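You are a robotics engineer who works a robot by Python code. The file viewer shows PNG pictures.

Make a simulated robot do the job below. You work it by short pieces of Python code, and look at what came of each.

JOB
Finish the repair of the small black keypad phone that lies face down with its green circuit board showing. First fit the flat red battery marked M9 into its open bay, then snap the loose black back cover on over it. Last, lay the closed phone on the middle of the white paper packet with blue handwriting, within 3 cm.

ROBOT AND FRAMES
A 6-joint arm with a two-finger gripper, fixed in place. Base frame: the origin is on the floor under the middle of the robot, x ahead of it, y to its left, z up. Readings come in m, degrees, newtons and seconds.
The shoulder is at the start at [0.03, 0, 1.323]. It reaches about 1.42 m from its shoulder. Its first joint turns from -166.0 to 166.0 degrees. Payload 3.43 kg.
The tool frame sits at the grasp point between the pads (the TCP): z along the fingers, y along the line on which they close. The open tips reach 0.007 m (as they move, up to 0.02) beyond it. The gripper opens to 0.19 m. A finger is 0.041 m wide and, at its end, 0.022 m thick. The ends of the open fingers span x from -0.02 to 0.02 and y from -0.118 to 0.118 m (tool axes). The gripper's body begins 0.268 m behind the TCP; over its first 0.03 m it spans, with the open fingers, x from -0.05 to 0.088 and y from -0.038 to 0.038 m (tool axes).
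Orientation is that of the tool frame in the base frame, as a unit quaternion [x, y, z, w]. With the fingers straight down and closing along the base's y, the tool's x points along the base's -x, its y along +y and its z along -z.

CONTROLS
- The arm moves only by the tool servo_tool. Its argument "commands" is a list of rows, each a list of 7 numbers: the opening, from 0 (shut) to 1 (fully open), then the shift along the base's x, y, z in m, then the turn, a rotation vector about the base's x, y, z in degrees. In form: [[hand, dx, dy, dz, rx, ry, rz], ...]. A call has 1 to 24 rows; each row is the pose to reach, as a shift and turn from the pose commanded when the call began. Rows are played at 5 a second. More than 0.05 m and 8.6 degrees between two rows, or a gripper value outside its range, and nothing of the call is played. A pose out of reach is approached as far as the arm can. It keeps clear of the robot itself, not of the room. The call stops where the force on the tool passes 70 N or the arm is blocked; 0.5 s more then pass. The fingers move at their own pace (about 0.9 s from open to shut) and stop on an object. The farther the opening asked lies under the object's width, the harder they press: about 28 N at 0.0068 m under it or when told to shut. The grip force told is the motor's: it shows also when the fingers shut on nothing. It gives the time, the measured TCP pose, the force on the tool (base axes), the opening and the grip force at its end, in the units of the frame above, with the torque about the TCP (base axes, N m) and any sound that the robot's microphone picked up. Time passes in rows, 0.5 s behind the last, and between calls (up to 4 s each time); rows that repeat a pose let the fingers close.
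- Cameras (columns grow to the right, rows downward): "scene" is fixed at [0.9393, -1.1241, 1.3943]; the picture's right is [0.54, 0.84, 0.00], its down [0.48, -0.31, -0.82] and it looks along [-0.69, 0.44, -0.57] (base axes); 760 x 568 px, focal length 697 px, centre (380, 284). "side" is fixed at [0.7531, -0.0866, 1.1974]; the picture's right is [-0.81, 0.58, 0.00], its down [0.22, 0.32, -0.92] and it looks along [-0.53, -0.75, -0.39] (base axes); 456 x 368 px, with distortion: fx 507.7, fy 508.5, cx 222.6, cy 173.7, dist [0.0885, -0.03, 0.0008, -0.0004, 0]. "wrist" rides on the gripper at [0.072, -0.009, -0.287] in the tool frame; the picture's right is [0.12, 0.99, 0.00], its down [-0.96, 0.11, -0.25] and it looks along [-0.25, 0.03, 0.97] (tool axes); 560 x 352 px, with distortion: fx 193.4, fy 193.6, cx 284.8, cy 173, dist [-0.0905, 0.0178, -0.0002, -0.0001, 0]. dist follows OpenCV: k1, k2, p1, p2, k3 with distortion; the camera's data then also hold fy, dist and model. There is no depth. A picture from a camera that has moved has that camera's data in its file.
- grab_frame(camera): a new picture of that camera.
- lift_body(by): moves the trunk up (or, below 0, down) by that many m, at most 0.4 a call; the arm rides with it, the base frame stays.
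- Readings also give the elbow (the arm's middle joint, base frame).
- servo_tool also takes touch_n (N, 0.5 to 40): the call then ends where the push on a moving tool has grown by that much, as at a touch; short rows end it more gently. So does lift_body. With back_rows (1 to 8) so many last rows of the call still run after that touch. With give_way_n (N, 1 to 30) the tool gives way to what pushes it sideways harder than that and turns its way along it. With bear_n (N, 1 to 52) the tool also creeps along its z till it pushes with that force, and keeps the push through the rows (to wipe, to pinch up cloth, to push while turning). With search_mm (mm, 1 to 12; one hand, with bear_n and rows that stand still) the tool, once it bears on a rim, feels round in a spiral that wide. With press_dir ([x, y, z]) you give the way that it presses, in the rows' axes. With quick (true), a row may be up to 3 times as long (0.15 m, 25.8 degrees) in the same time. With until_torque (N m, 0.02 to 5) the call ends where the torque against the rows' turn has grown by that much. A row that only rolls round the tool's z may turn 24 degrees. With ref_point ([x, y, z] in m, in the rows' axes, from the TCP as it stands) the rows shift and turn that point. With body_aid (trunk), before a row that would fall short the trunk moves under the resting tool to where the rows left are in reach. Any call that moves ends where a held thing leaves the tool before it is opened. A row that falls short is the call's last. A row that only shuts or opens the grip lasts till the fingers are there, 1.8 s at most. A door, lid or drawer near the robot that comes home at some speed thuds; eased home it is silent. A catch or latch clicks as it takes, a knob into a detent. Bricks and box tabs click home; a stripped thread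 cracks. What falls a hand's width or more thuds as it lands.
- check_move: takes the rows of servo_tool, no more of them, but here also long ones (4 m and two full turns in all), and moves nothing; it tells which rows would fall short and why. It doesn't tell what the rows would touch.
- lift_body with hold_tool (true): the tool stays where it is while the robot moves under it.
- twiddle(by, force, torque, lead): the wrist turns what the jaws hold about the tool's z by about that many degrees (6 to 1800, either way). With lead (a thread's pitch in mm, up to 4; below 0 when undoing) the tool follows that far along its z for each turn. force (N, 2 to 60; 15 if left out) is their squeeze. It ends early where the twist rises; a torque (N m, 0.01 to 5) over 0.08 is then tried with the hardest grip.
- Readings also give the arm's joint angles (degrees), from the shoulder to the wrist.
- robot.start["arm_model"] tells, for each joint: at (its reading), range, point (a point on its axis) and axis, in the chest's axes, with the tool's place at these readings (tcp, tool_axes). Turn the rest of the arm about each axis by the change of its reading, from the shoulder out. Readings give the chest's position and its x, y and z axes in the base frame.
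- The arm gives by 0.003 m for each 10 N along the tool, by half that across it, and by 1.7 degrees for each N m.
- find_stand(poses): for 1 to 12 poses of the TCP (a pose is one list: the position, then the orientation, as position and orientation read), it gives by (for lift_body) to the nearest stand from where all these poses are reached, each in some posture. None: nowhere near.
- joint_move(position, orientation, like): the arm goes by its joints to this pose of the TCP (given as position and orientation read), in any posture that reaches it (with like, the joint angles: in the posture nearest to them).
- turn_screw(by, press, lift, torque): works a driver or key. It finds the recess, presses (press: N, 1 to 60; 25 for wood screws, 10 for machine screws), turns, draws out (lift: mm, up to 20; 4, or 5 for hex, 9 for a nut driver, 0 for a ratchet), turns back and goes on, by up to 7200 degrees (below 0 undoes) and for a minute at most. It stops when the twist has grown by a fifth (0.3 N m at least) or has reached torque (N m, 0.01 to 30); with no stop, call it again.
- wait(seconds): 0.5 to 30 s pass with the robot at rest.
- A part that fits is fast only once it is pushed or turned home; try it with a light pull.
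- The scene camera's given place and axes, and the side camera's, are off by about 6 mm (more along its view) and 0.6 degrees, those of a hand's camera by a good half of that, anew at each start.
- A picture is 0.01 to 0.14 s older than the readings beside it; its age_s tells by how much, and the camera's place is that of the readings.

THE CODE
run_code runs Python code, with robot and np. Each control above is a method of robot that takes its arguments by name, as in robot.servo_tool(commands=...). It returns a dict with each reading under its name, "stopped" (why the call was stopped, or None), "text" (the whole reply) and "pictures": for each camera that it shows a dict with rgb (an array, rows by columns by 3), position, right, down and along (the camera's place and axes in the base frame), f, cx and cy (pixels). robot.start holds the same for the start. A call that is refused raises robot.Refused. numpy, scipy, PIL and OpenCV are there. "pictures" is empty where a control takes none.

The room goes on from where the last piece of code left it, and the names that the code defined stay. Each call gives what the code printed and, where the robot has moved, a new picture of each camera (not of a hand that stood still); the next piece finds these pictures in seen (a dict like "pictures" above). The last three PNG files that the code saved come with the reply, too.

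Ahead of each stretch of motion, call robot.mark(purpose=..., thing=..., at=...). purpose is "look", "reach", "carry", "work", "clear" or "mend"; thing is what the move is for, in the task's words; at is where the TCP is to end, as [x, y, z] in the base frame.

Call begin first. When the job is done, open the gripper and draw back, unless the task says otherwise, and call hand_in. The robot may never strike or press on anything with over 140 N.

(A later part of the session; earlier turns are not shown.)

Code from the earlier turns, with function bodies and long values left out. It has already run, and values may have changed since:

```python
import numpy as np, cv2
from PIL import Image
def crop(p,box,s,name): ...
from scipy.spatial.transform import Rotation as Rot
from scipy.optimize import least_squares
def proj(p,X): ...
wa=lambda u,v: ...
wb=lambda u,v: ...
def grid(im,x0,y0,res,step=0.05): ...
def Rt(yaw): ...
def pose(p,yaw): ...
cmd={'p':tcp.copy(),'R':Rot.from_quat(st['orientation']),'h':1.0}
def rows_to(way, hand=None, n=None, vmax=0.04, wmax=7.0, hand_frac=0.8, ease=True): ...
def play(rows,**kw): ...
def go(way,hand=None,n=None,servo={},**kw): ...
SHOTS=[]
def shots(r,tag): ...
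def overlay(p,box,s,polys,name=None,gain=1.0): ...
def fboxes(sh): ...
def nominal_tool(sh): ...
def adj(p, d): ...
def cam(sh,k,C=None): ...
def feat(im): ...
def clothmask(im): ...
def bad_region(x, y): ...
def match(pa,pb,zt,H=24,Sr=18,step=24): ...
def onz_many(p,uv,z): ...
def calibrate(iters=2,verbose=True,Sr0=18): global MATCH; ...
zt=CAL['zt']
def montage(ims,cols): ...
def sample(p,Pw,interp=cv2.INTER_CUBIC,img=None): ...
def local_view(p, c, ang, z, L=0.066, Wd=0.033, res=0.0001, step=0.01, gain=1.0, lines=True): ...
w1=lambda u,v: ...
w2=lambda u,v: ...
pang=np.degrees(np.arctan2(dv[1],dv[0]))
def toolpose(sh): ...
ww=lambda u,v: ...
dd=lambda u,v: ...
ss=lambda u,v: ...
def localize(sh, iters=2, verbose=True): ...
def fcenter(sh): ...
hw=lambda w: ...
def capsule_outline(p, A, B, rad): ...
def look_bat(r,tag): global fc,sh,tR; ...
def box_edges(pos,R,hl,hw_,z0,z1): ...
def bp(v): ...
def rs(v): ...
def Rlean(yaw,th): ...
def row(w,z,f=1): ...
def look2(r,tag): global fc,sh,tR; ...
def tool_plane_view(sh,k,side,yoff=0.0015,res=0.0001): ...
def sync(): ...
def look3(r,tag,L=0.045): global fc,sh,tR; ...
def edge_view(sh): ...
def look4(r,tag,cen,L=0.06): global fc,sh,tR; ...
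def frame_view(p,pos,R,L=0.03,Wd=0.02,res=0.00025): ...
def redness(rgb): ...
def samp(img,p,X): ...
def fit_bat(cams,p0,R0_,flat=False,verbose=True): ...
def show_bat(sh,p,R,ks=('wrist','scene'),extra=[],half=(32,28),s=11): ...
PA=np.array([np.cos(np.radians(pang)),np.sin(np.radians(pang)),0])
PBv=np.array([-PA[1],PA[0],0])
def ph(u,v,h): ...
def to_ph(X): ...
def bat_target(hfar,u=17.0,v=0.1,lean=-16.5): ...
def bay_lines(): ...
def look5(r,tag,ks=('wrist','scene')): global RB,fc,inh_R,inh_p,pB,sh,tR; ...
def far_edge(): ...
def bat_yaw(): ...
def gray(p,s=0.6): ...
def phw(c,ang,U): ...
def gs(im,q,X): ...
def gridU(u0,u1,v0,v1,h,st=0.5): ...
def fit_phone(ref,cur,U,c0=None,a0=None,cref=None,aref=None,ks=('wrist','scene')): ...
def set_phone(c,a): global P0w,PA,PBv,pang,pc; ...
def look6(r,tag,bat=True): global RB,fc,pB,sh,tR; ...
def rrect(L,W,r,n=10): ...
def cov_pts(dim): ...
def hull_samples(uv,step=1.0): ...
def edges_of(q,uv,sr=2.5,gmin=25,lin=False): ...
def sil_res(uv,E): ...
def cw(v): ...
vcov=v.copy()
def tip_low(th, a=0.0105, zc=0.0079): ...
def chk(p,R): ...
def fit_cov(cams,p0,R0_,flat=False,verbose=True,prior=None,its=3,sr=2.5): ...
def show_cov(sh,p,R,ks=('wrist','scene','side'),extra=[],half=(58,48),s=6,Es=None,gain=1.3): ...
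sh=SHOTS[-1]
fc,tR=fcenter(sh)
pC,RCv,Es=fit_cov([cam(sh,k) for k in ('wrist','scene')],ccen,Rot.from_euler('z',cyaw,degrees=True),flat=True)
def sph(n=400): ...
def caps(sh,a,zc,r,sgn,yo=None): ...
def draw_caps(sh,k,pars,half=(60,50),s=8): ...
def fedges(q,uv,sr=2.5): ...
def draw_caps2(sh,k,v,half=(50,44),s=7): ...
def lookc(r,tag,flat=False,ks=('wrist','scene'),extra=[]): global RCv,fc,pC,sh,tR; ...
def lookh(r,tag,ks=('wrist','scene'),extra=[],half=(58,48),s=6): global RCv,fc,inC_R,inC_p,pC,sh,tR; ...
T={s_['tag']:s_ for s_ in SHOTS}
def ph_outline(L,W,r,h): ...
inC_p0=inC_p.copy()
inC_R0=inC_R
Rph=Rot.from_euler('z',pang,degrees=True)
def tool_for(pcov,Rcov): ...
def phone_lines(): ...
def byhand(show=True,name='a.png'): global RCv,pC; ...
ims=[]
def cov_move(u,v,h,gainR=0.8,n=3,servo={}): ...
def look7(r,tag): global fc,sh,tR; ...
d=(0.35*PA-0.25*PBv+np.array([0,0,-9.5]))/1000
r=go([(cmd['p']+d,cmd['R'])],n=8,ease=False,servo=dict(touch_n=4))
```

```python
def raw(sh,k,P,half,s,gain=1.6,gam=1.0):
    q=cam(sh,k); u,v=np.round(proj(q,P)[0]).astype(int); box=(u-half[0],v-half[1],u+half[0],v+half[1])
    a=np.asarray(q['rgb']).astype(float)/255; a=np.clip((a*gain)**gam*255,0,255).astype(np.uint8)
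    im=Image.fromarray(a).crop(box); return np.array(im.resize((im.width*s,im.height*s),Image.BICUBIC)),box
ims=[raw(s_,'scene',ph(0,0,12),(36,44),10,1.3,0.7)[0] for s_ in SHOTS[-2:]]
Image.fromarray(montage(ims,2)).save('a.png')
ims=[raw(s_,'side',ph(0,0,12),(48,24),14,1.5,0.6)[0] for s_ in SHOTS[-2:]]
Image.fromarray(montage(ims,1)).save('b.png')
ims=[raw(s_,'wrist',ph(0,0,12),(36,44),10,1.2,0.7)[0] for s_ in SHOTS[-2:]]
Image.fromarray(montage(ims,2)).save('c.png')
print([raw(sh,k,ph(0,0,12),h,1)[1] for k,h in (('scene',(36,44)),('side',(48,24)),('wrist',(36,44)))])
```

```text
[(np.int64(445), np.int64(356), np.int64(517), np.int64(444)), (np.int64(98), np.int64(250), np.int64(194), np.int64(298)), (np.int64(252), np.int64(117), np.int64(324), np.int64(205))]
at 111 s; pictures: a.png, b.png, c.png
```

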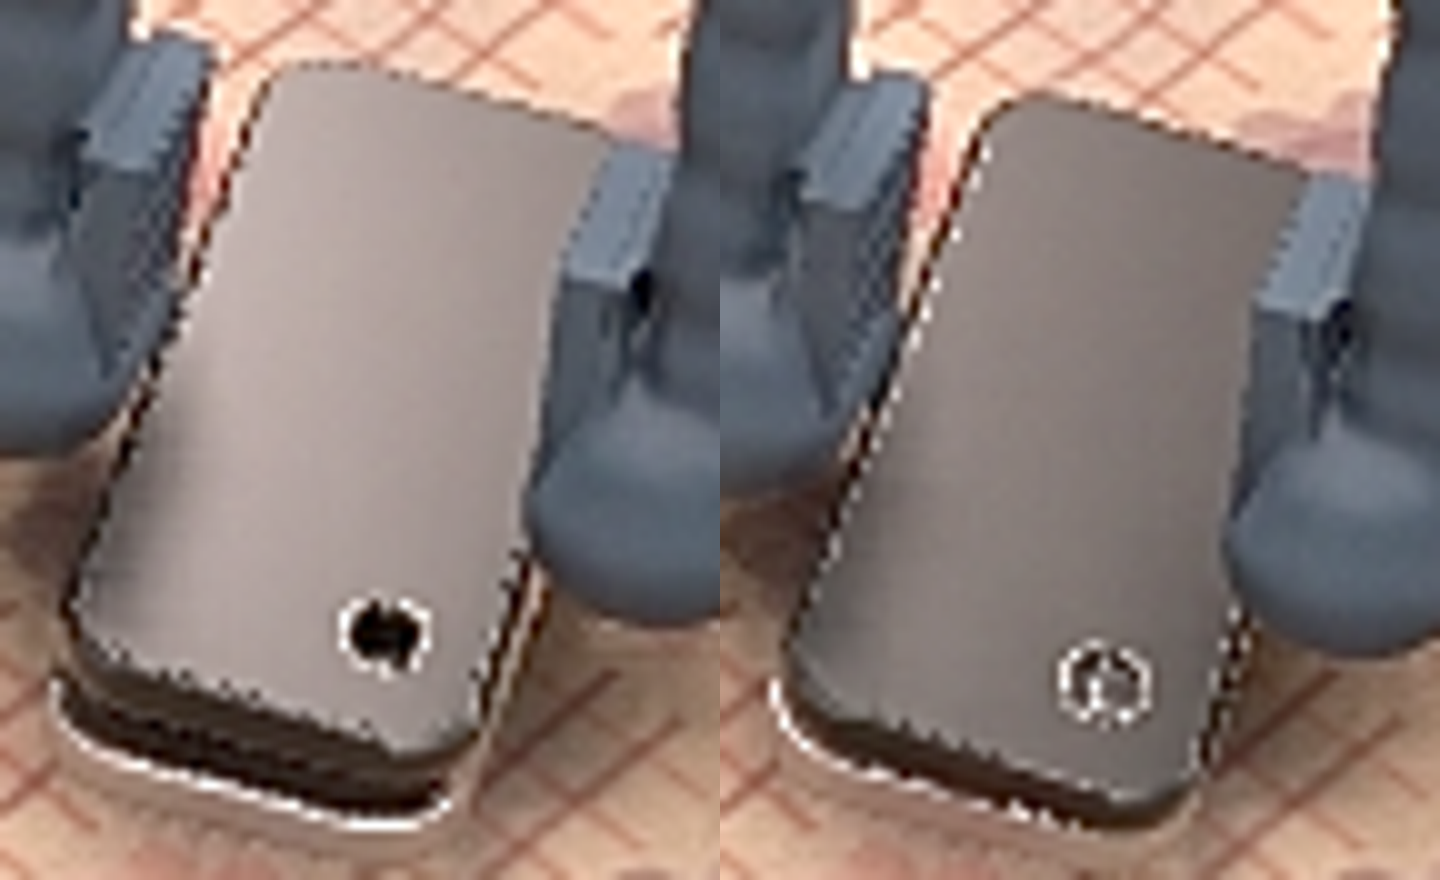

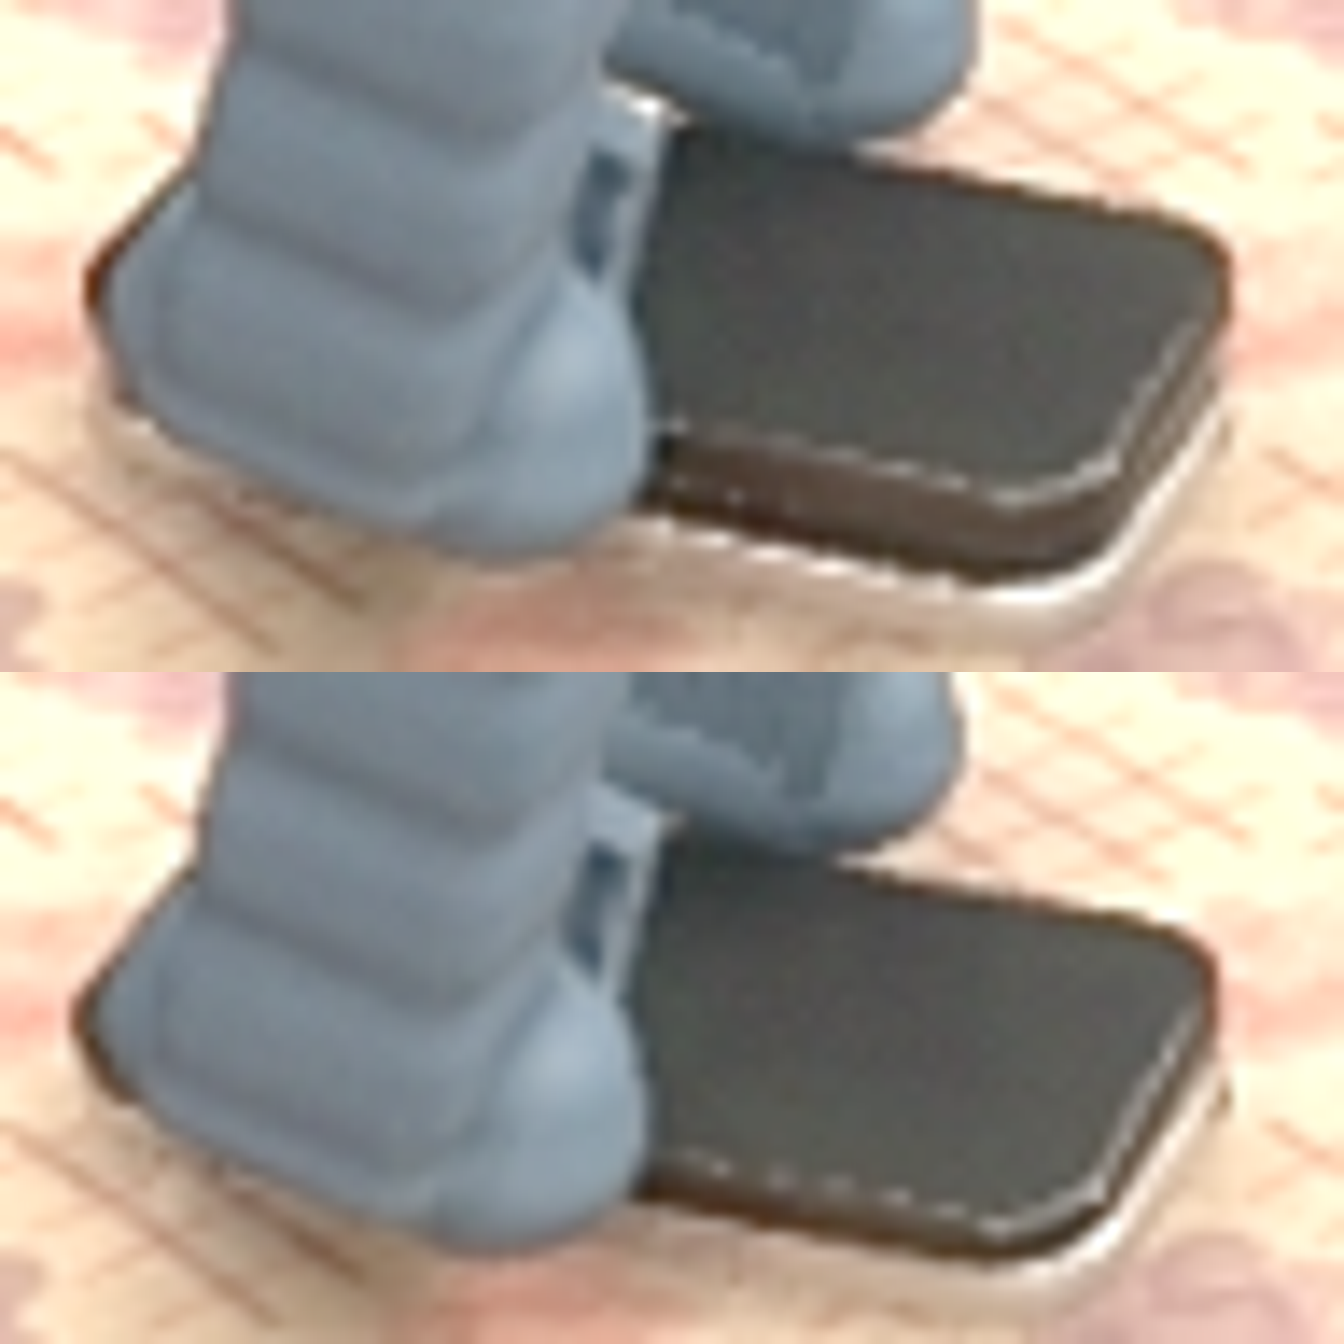

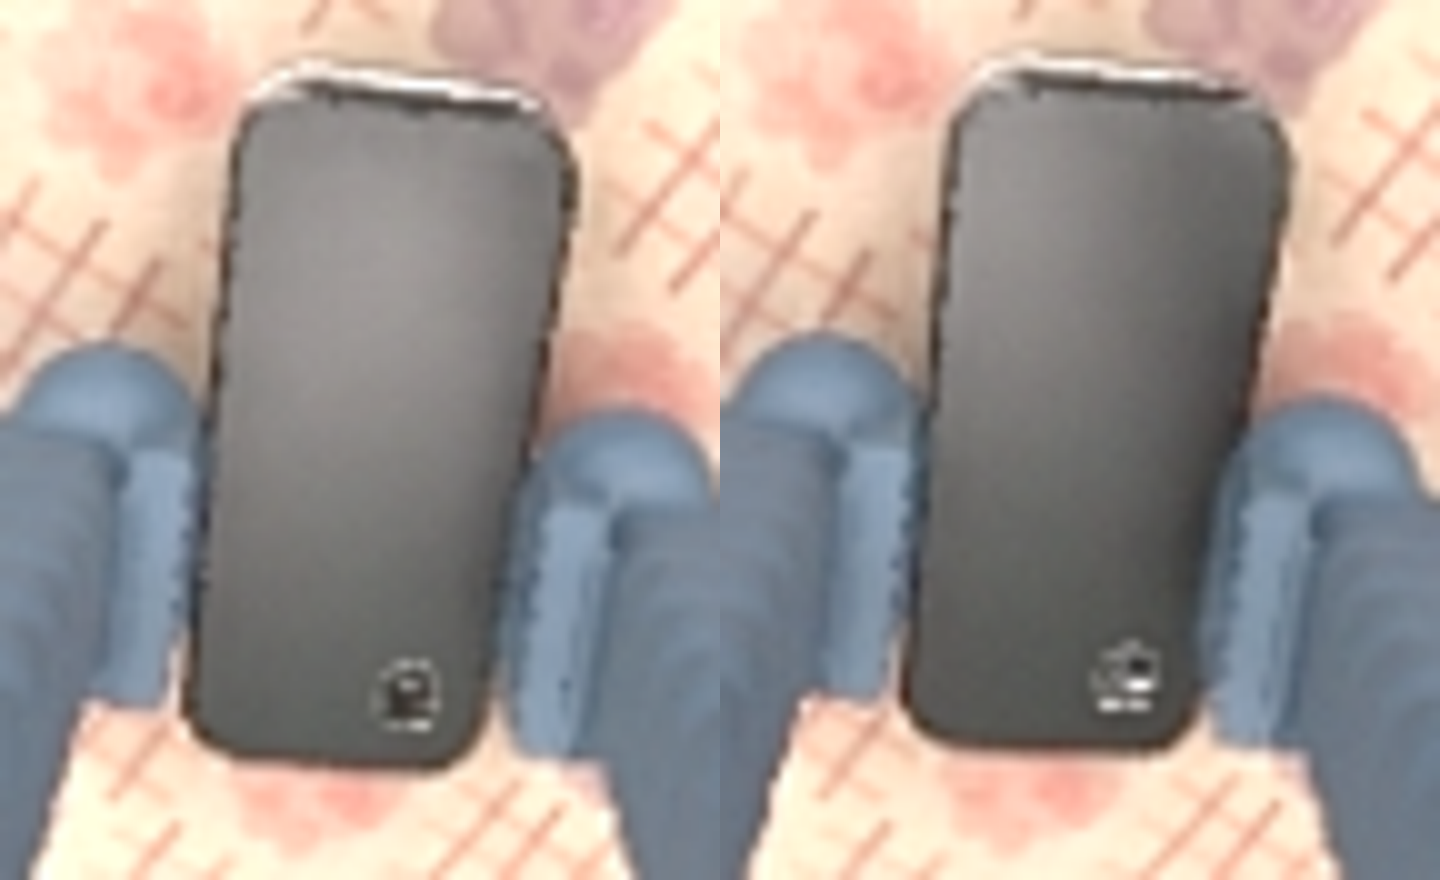

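```python
T={s_['tag']:s_ for s_ in SHOTS}
def fit_cov2(sh,p0,R0_,sel,verbose=True,its=4,dim=None):
    M=cov_pts(vcov[3:8] if dim is None else dim); v=np.zeros(6); ks=list(sel); cams=[cam(sh,k) for k in ks]
    def pose_(v): return p0+v[:3]/1000,R0_*Rot.from_rotvec(v[3:],degrees=True)
    for it in range(its):
        p,R=pose_(v); Es=[]
        for k,q in zip(ks,cams):
            E,N=edges_of(q,proj(q,p+R.apply(M)),sr=2.5 if it<2 else 1.5); Es.append(E[sel[k](E,N)])
        def res(v):
            p,R=pose_(v); X=p+R.apply(M)
            out=[sil_res(proj(q,X),E)-{'scene':-0.6,'wrist':-0.15,'side':-0.1}[k] for k,q,E in zip(ks,cams,Es) if len(E)>3]
            out.append(v*0.02); return np.concatenate(out)
        s=least_squares(res,v,loss='soft_l1',f_scale=0.2); v=s.x
    p,R=pose_(v)
    if verbose: print(sh['tag'],to_ph(p),np.round((Rph.inv()*R).as_euler('xyz',degrees=True),1),'rms',round(float(np.sqrt((s.fun**2).mean())),3),[len(E) for E in Es])
    return p,R,Es
sel={'wrist':lambda E,N:N[:,1]>-0.4,'scene':lambda E,N:(N[:,1]<-0.2),'side':lambda E,N:N[:,1]<0.1}
out={}
for tag in ('cov_over','cov_near','cov_down'):
    s_=T[tag]; f,R=fcenter(s_); p0=f+R.apply(inC_p0); R0_=R*inC_R0
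    print(' hand',to_ph(p0),np.round((Rph.inv()*R0_).as_euler('xyz',degrees=True),1))
    if tag=='cov_down': R0_=R0_*Rot.from_euler('x',-4,degrees=True); p0=p0+[0,0,-0.0015]
    out[tag]=fit_cov2(s_,p0,R0_,sel)
p,R,Es=out['cov_down']
print(to_ph(p+R.apply(np.array([[-47,-25.4,0],[47,-25.4,0],[47,25.4,0],[-47,25.4,0]])/1000)))
hole=p+R.apply(np.c_[40.6+6*np.cos(np.linspace(0,6.28,20)),12.7+5.5*np.sin(np.linspace(0,6.28,20)),np.full(20,8.8)]/1000)
Image.fromarray(montage(show_cov(T['cov_down'],p,R,Es=Es,extra=phone_lines()+[(hole,(255,0,255),True)],half=(50,48),s=7,gain=1.6),2)).save('a.png')
```

```text
hand [[ 2.   0.1 18.8]] [-0.  -0.3  0.3]
cov_over [[ 2.6 -0.6 17.9]] [-0.4  0.2  0.3] rms 0.443 [93, 67, 33]
 hand [[-0.6  0.5 13.9]] [-0.4  0.2 -0.2]
cov_near [[-0.3  0.1 13.1]] [-0.8  0.5  0.1] rms 0.442 [91, 55, 34]
 hand [[ 1.  -0.1  9.6]] [ 0.   0.2 -0.2]
cov_down [[1.4 0.1 7.2]] [-3.5  0.9  0.2] rms 0.352 [86, 55, 32]
[[-45.5 -25.4   9.5]
 [ 48.5 -25.    8.1]
 [ 48.3  25.7   5. ]
 [-45.7  25.3   6.4]]
at 111 s; pictures: a.png
```

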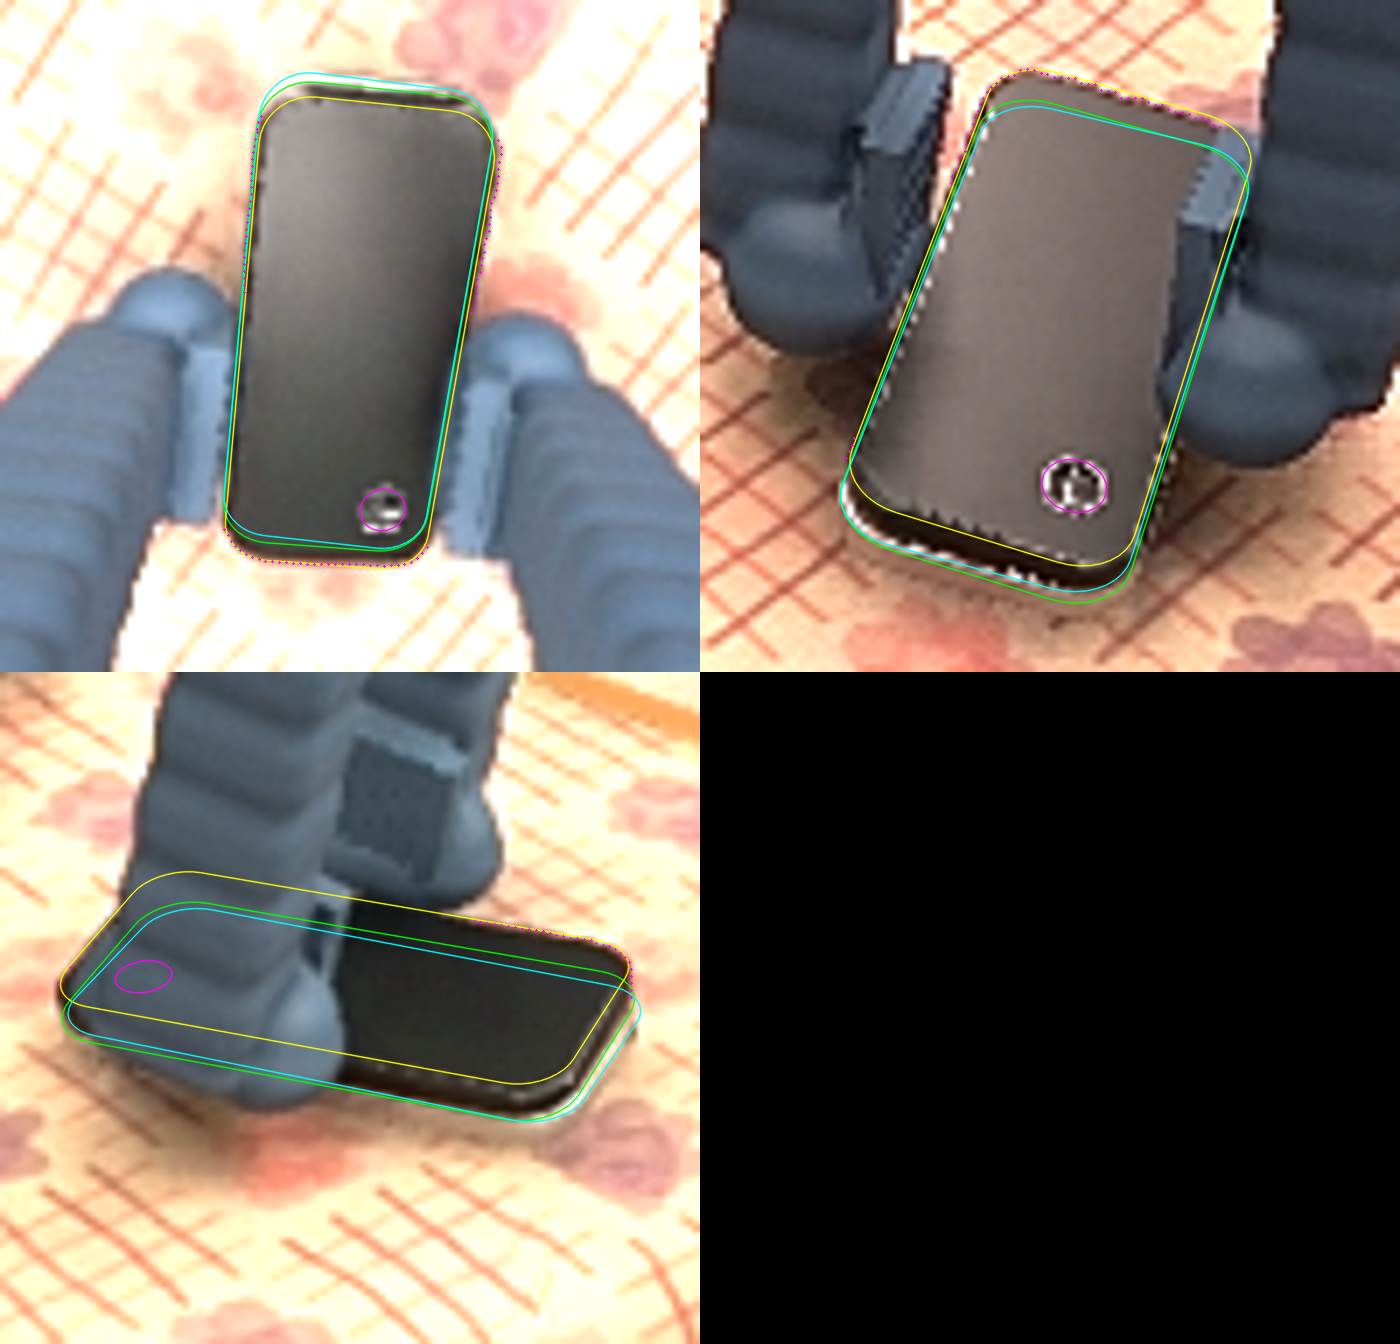

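```python
robot.mark(purpose="clear",thing="black back cover",at=[float(x) for x in cmd['p']+[0,0,0.02]])
h=hw(0.059)
rows=[[hw(0.052),0,0,0,0,0,0],[h,0,0,0,0,0,0],[h,0,0,0.002,0,0,0],[h,0,0,0.008,0,0,0],[h,0,0,0.015,0,0,0],[h,0,0,0.018,0,0,0]]
r=play(rows)
shots(r,'cov_rel'); sh=SHOTS[-1]; localize(sh); fc,tR=fcenter(sh); print('fc',to_ph(fc))
p,R,Es=fit_cov2(sh,ph(0.8,0,6.5),Rph,sel)
print(to_ph(p+R.apply(np.array([[-47,-25.4,0],[47,-25.4,0],[47,25.4,0],[-47,25.4,0]])/1000)))
def holeof(p,R): return p+R.apply(np.c_[40.6+6*np.cos(np.linspace(0,6.28,20)),12.7+5.5*np.sin(np.linspace(0,6.28,20)),np.full(20,8.8)]/1000)
Image.fromarray(montage(show_cov(sh,p,R,Es=Es,extra=phone_lines()+[(holeof(p,R),(255,0,255),True)],half=(50,48),s=7,gain=1.6),2)).save('a.png')
Image.fromarray(montage([raw(sh,'scene',ph(0,0,12),(48,44),10,1.3,0.7)[0],raw(sh,'side',ph(0,0,12),(48,24),10,1.5,0.6)[0]],1)).save('b.png')
```

```text
time: 113.6
position: [0.4821, -0.6877, 0.8078]
orientation: [0.448, 0.885, -0.054, 0.114]
force: [-0.2, -0.3, 0.4]
ft_torque: [-0.01, 0.0, 0.01]
grip_width: 0.0584
grip_force: 0.0
joint angles: [57.4, 57.9, 0.0, 98.6, 8.9, 9.2, -12.5]
elbow: [0.2983, -0.4267, 1.587]
joints allow a turn about the tool's z of: [190.0, -160.0]
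trunk travel left (down, up): [-0.3, 0.14]
chest position: [0.0002, 0.0005, 1.321]
chest axes: [[1.0, 0.0, -0.0005], [0.0, 1.0, 0.0002], [0.0005, -0.0002, 1.0]]
cmd [ 0.4835 -0.6874  0.812 ] n rows 6
cov_rel 324 rms 0.139 [ 1.4  0.8  0.1 -0.5 -1.4 -1. ]
fc [[10.3 -0.9 46.6]]
cov_rel [[0.9 0.7 6.4]] [ 2.9 -0.1  0.1] rms 0.534 [145, 83, 57]
[[-46.  -24.8   5. ]
 [ 48.  -24.6   5.2]
 [ 47.9  26.2   7.7]
 [-46.1  26.    7.5]]
at 114 s; pictures: scene, wrist, side, a.png, b.png
```

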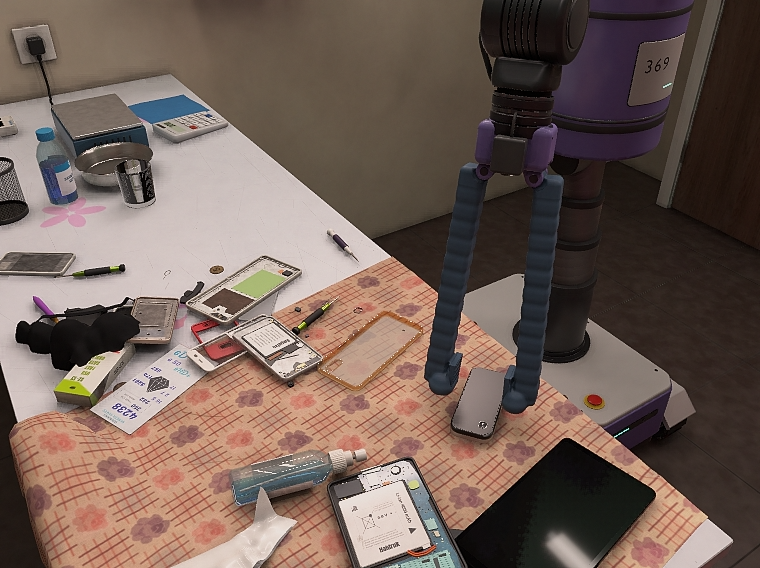

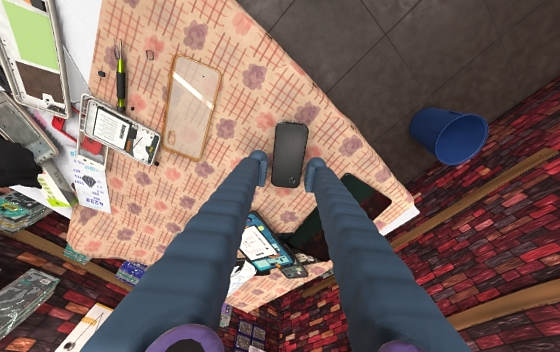

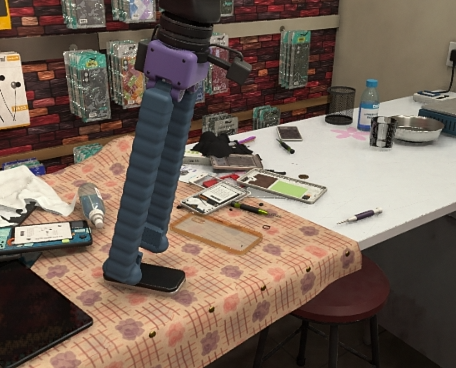

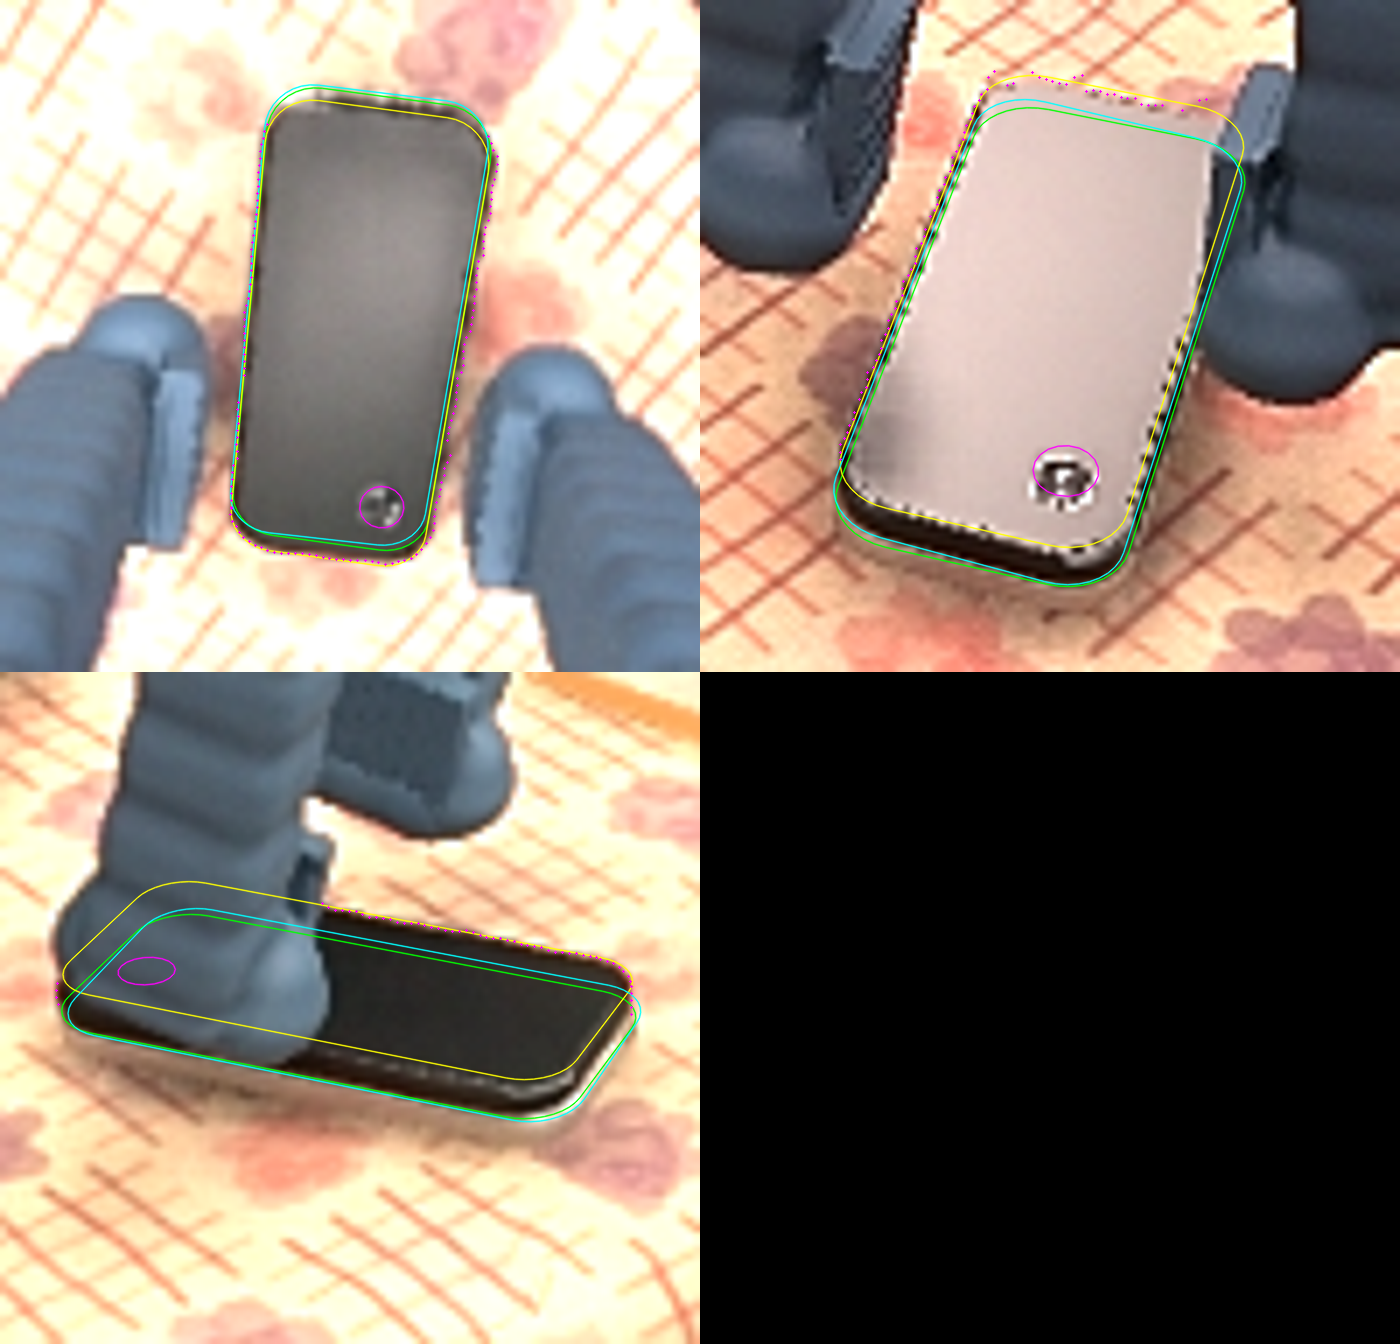

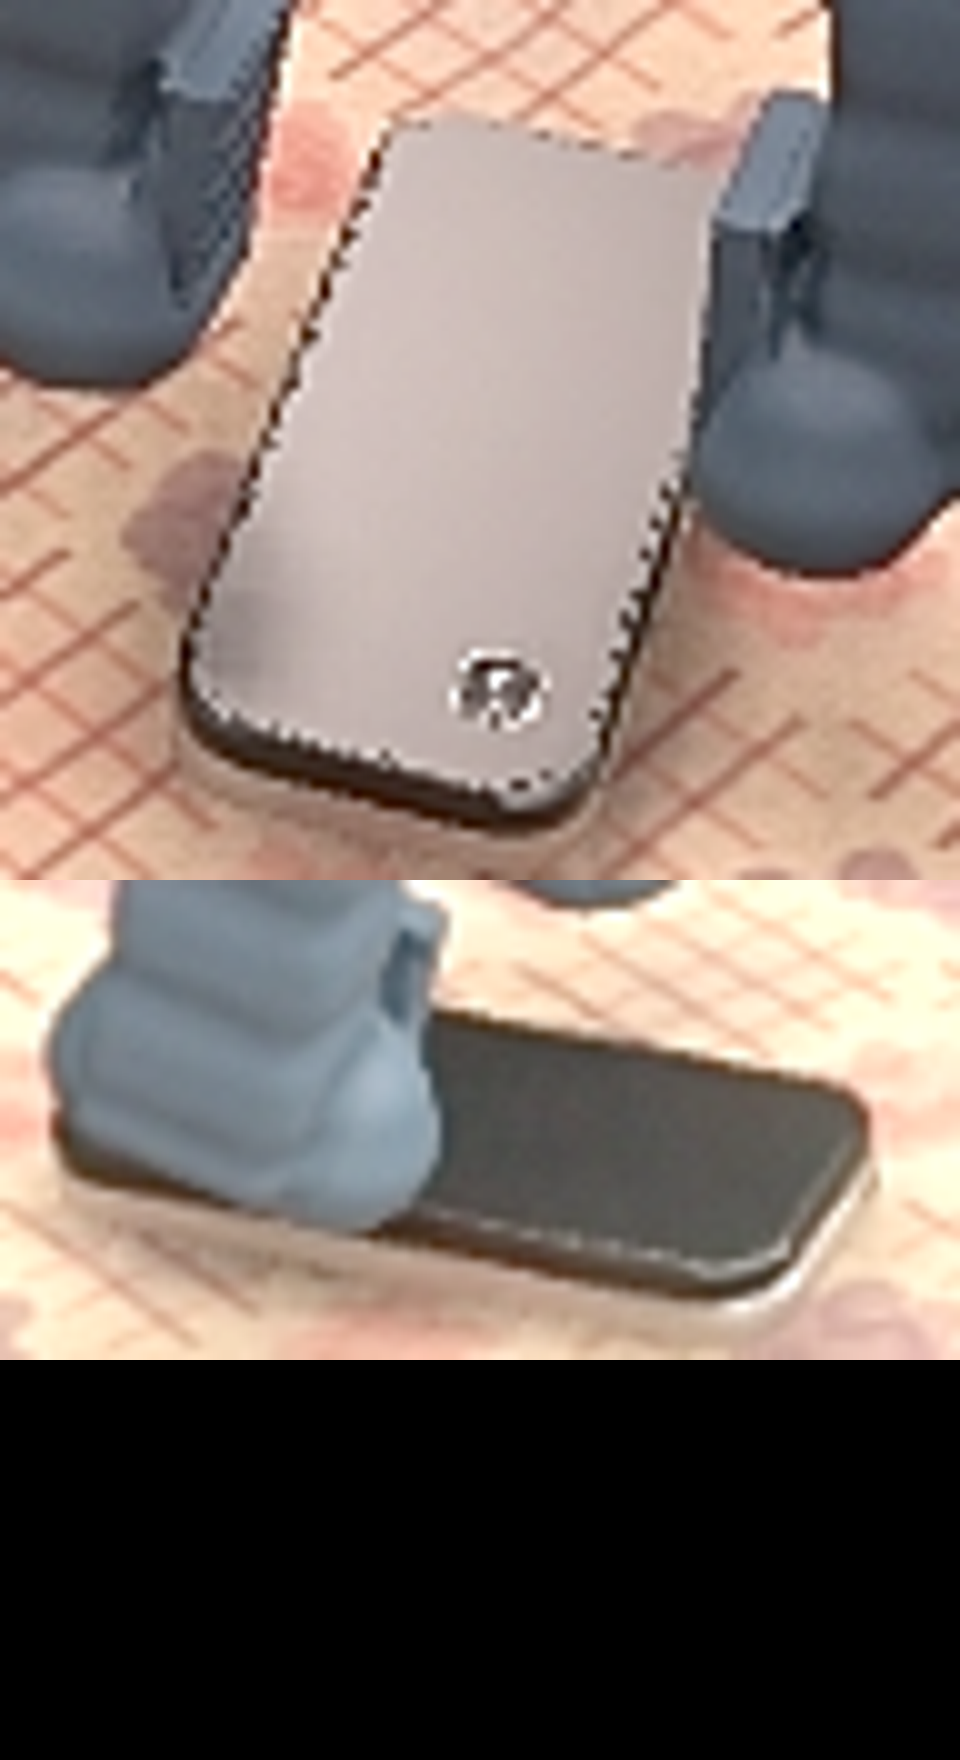

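```python
Rp=Rlean(pang,10); dR=Rp*tR.inv()
off=cmd['p']-fc; off[2]=0.002
A_=ph(10.8,0,42)+off
robot.mark(purpose="work",thing="black back cover",at=[float(x) for x in ph(10.8,0,35)])
rows=rows_to([(A_,dR*cmd['R'])],hand=0.0,n=4,hand_frac=0.5)
r=play(rows)
shots(r,'cov_prepress'); sh=SHOTS[-1]; localize(sh); fc,tR=fcenter(sh); print('fc',to_ph(fc),tR.as_euler('xyz',degrees=True))
d=ph(10.8,0,21)-fc
r=go([(cmd['p']+d,cmd['R'])],n=10,ease=False,servo=dict(touch_n=22))
shots(r,'cov_press'); sh=SHOTS[-1]; localize(sh); fc,tR=fcenter(sh); print('fc',to_ph(fc),tR.as_euler('xyz',degrees=True))
Image.fromarray(montage([raw(s_,k,ph(0,0,12),h_,7,1.4,0.7)[0] for k,h_ in (('scene',(48,44)),('side',(48,30))) for s_ in SHOTS[-2:]],2)).save('b.png')
```

```text
time: 114.9
position: [0.4832, -0.6869, 0.8006]
orientation: [0.448, 0.889, -0.042, 0.078]
force: [-0.7, -0.6, 0.3]
ft_torque: [0.05, -0.05, 0.0]
grip_width: 0.0
grip_force: 26.3
joint angles: [56.9, 59.4, 0.0, 93.5, 1.6, 16.8, -5.0]
elbow: [0.3106, -0.4289, 1.575]
joints allow a turn about the tool's z of: [180.0, -160.0]
trunk travel left (down, up): [-0.3, 0.14]
chest position: [0.0014, 0.0001, 1.321]
chest axes: [[1.0, 0.0, -0.0007], [0.0, 1.0, 0.0002], [0.0007, -0.0002, 1.0]]
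cmd [ 0.4845 -0.6873  0.8054] n rows 4
cov_prepress 354 rms 0.125 [ 0.8  1.3 -0.5  0.4 -1.2 -0.5]
fc [[10.5  0.  39.5]] [-179.74491268   10.21392676  126.60098155]
time: 117.5
position: [0.484, -0.6889, 0.7968]
orientation: [0.447, 0.89, -0.041, 0.079]
force: [-1.4, -0.9, 4.8]
ft_torque: [0.07, 0.03, -0.01]
grip_width: 0.0
grip_force: 22.4
joint angles: [56.9, 59.9, 0.0, 93.3, 1.9, 16.5, -5.3]
elbow: [0.3095, -0.4323, 1.5709]
joints allow a turn about the tool's z of: [180.0, -160.0]
trunk travel left (down, up): [-0.3, 0.14]
chest position: [0.0011, 0.0002, 1.3209]
chest axes: [[1.0, 0.0, -0.0004], [0.0, 1.0, 0.0001], [0.0004, -0.0001, 1.0]]
heard: snap
stopped in row 10: the force on the tool changed by as much as was asked; the commanded pose now lies on the row's line, as far along as the tool got
cmd [ 0.484  -0.6889  0.7968] n rows 10
cov_press 350 rms 0.127 [ 1.3  1.2  0.6  2.1 -0.5 -1.3]
fc [[11.4  0.4 34.9]] [-179.82518864   10.31252776  126.62046119]
at 118 s; pictures: scene, wrist, side, b.png
```

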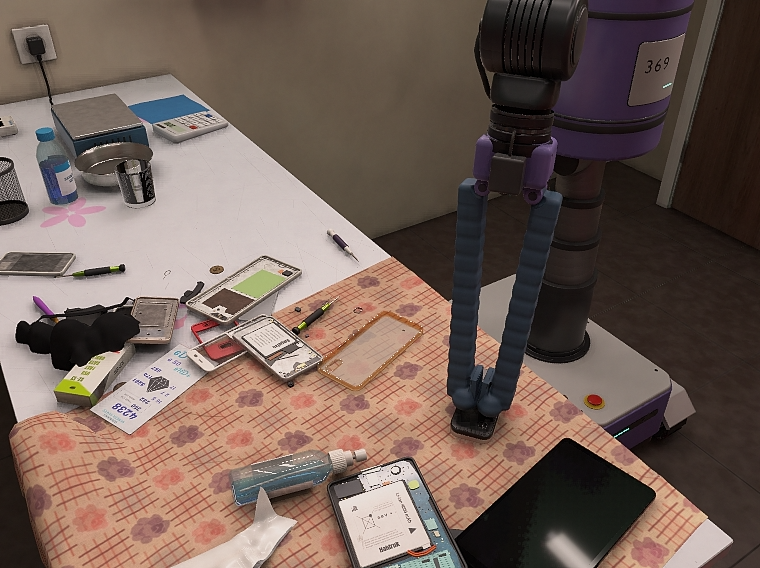

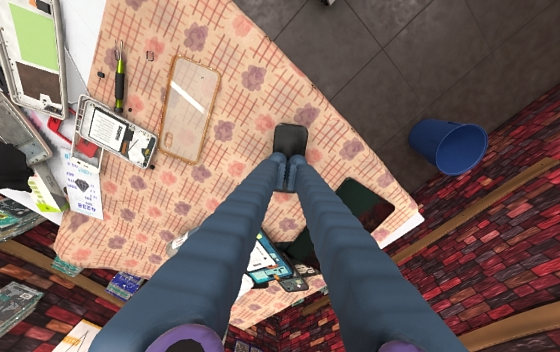

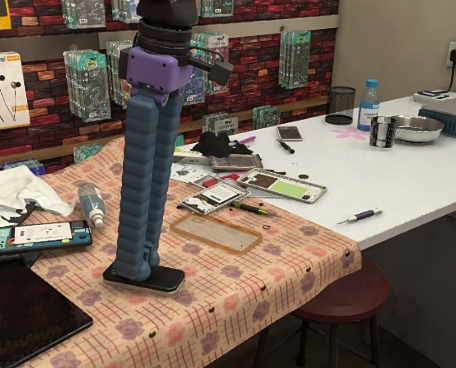

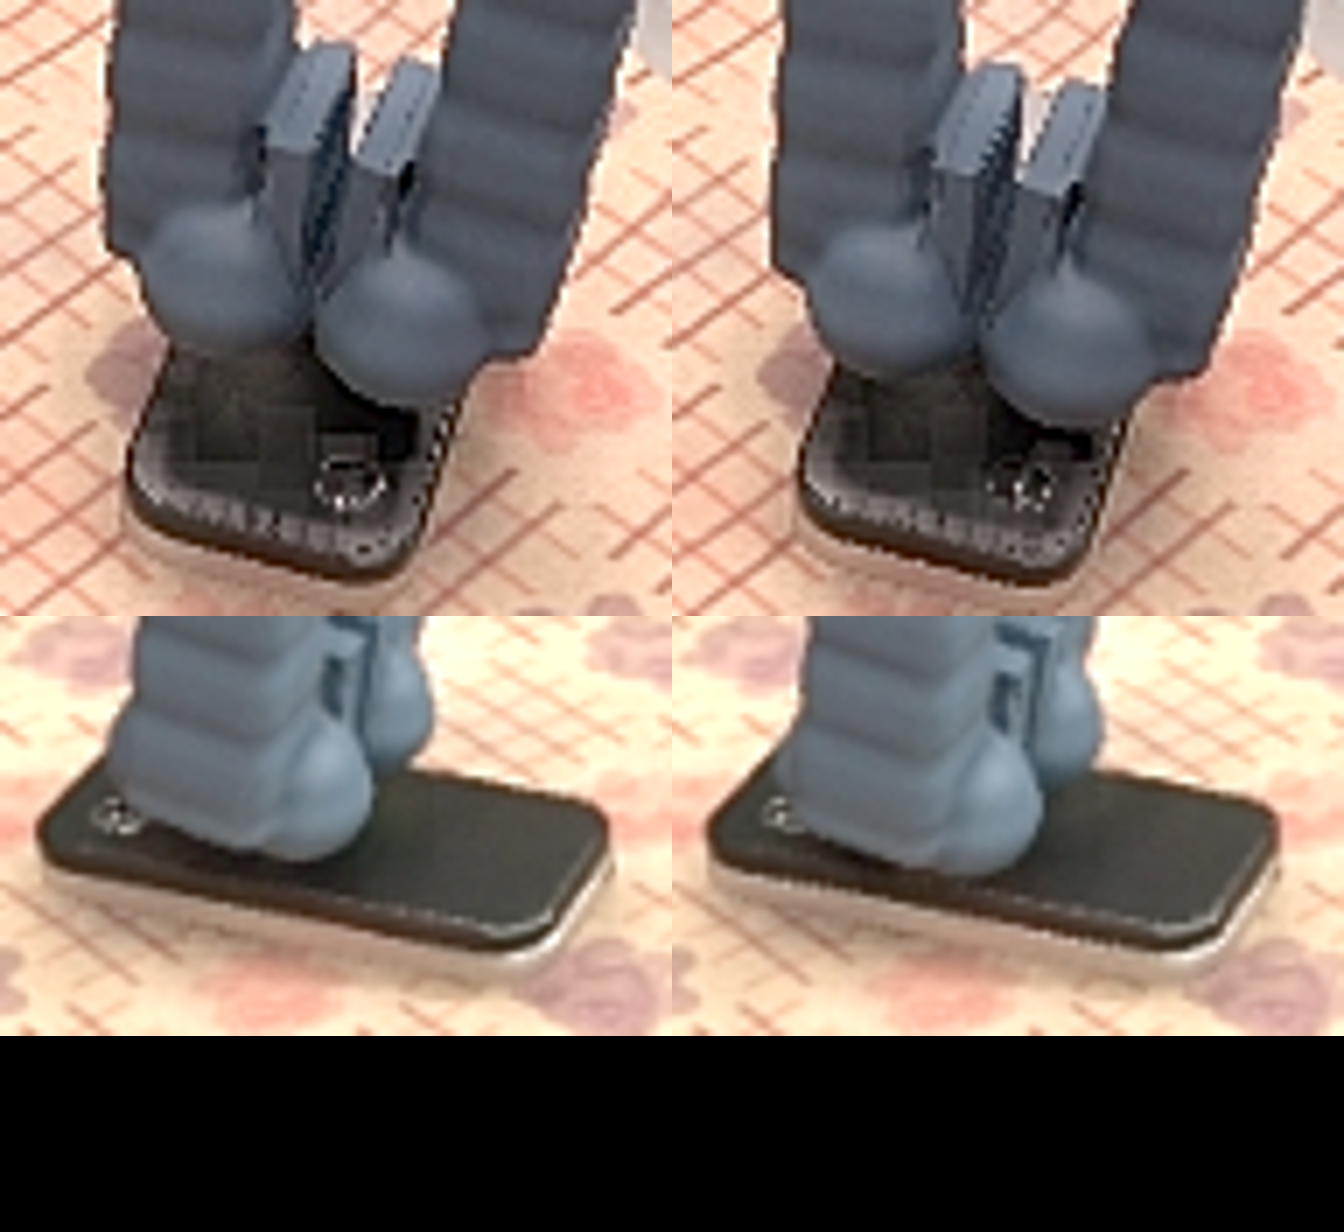

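```python
T={s_['tag']:s_ for s_ in SHOTS}
kc=np.array([0.216,-1.007]); kang=-67.0
ims=[local_view(cam(T[t],k),kc,kang,zt+0.002,L=0.12,Wd=0.09,res=0.00034,step=0.02,gain=g) for t,k,g in (('cov_press','scene',1.15),('cov_lift','wrist',0.95),('hover_bat','wrist',1.0),('cov_press','wrist',0.95))]
Image.fromarray(montage(ims,2)).save('a.png')
crop(cam(T['cov_press'],'scene'),(40,290,260,450),6,'b.png')
crop(cam(T['cov_lift'],'wrist'),(130,60,270,215),7,'c.png')
```

```text
at 118 s; pictures: a.png, b.png, c.png
```

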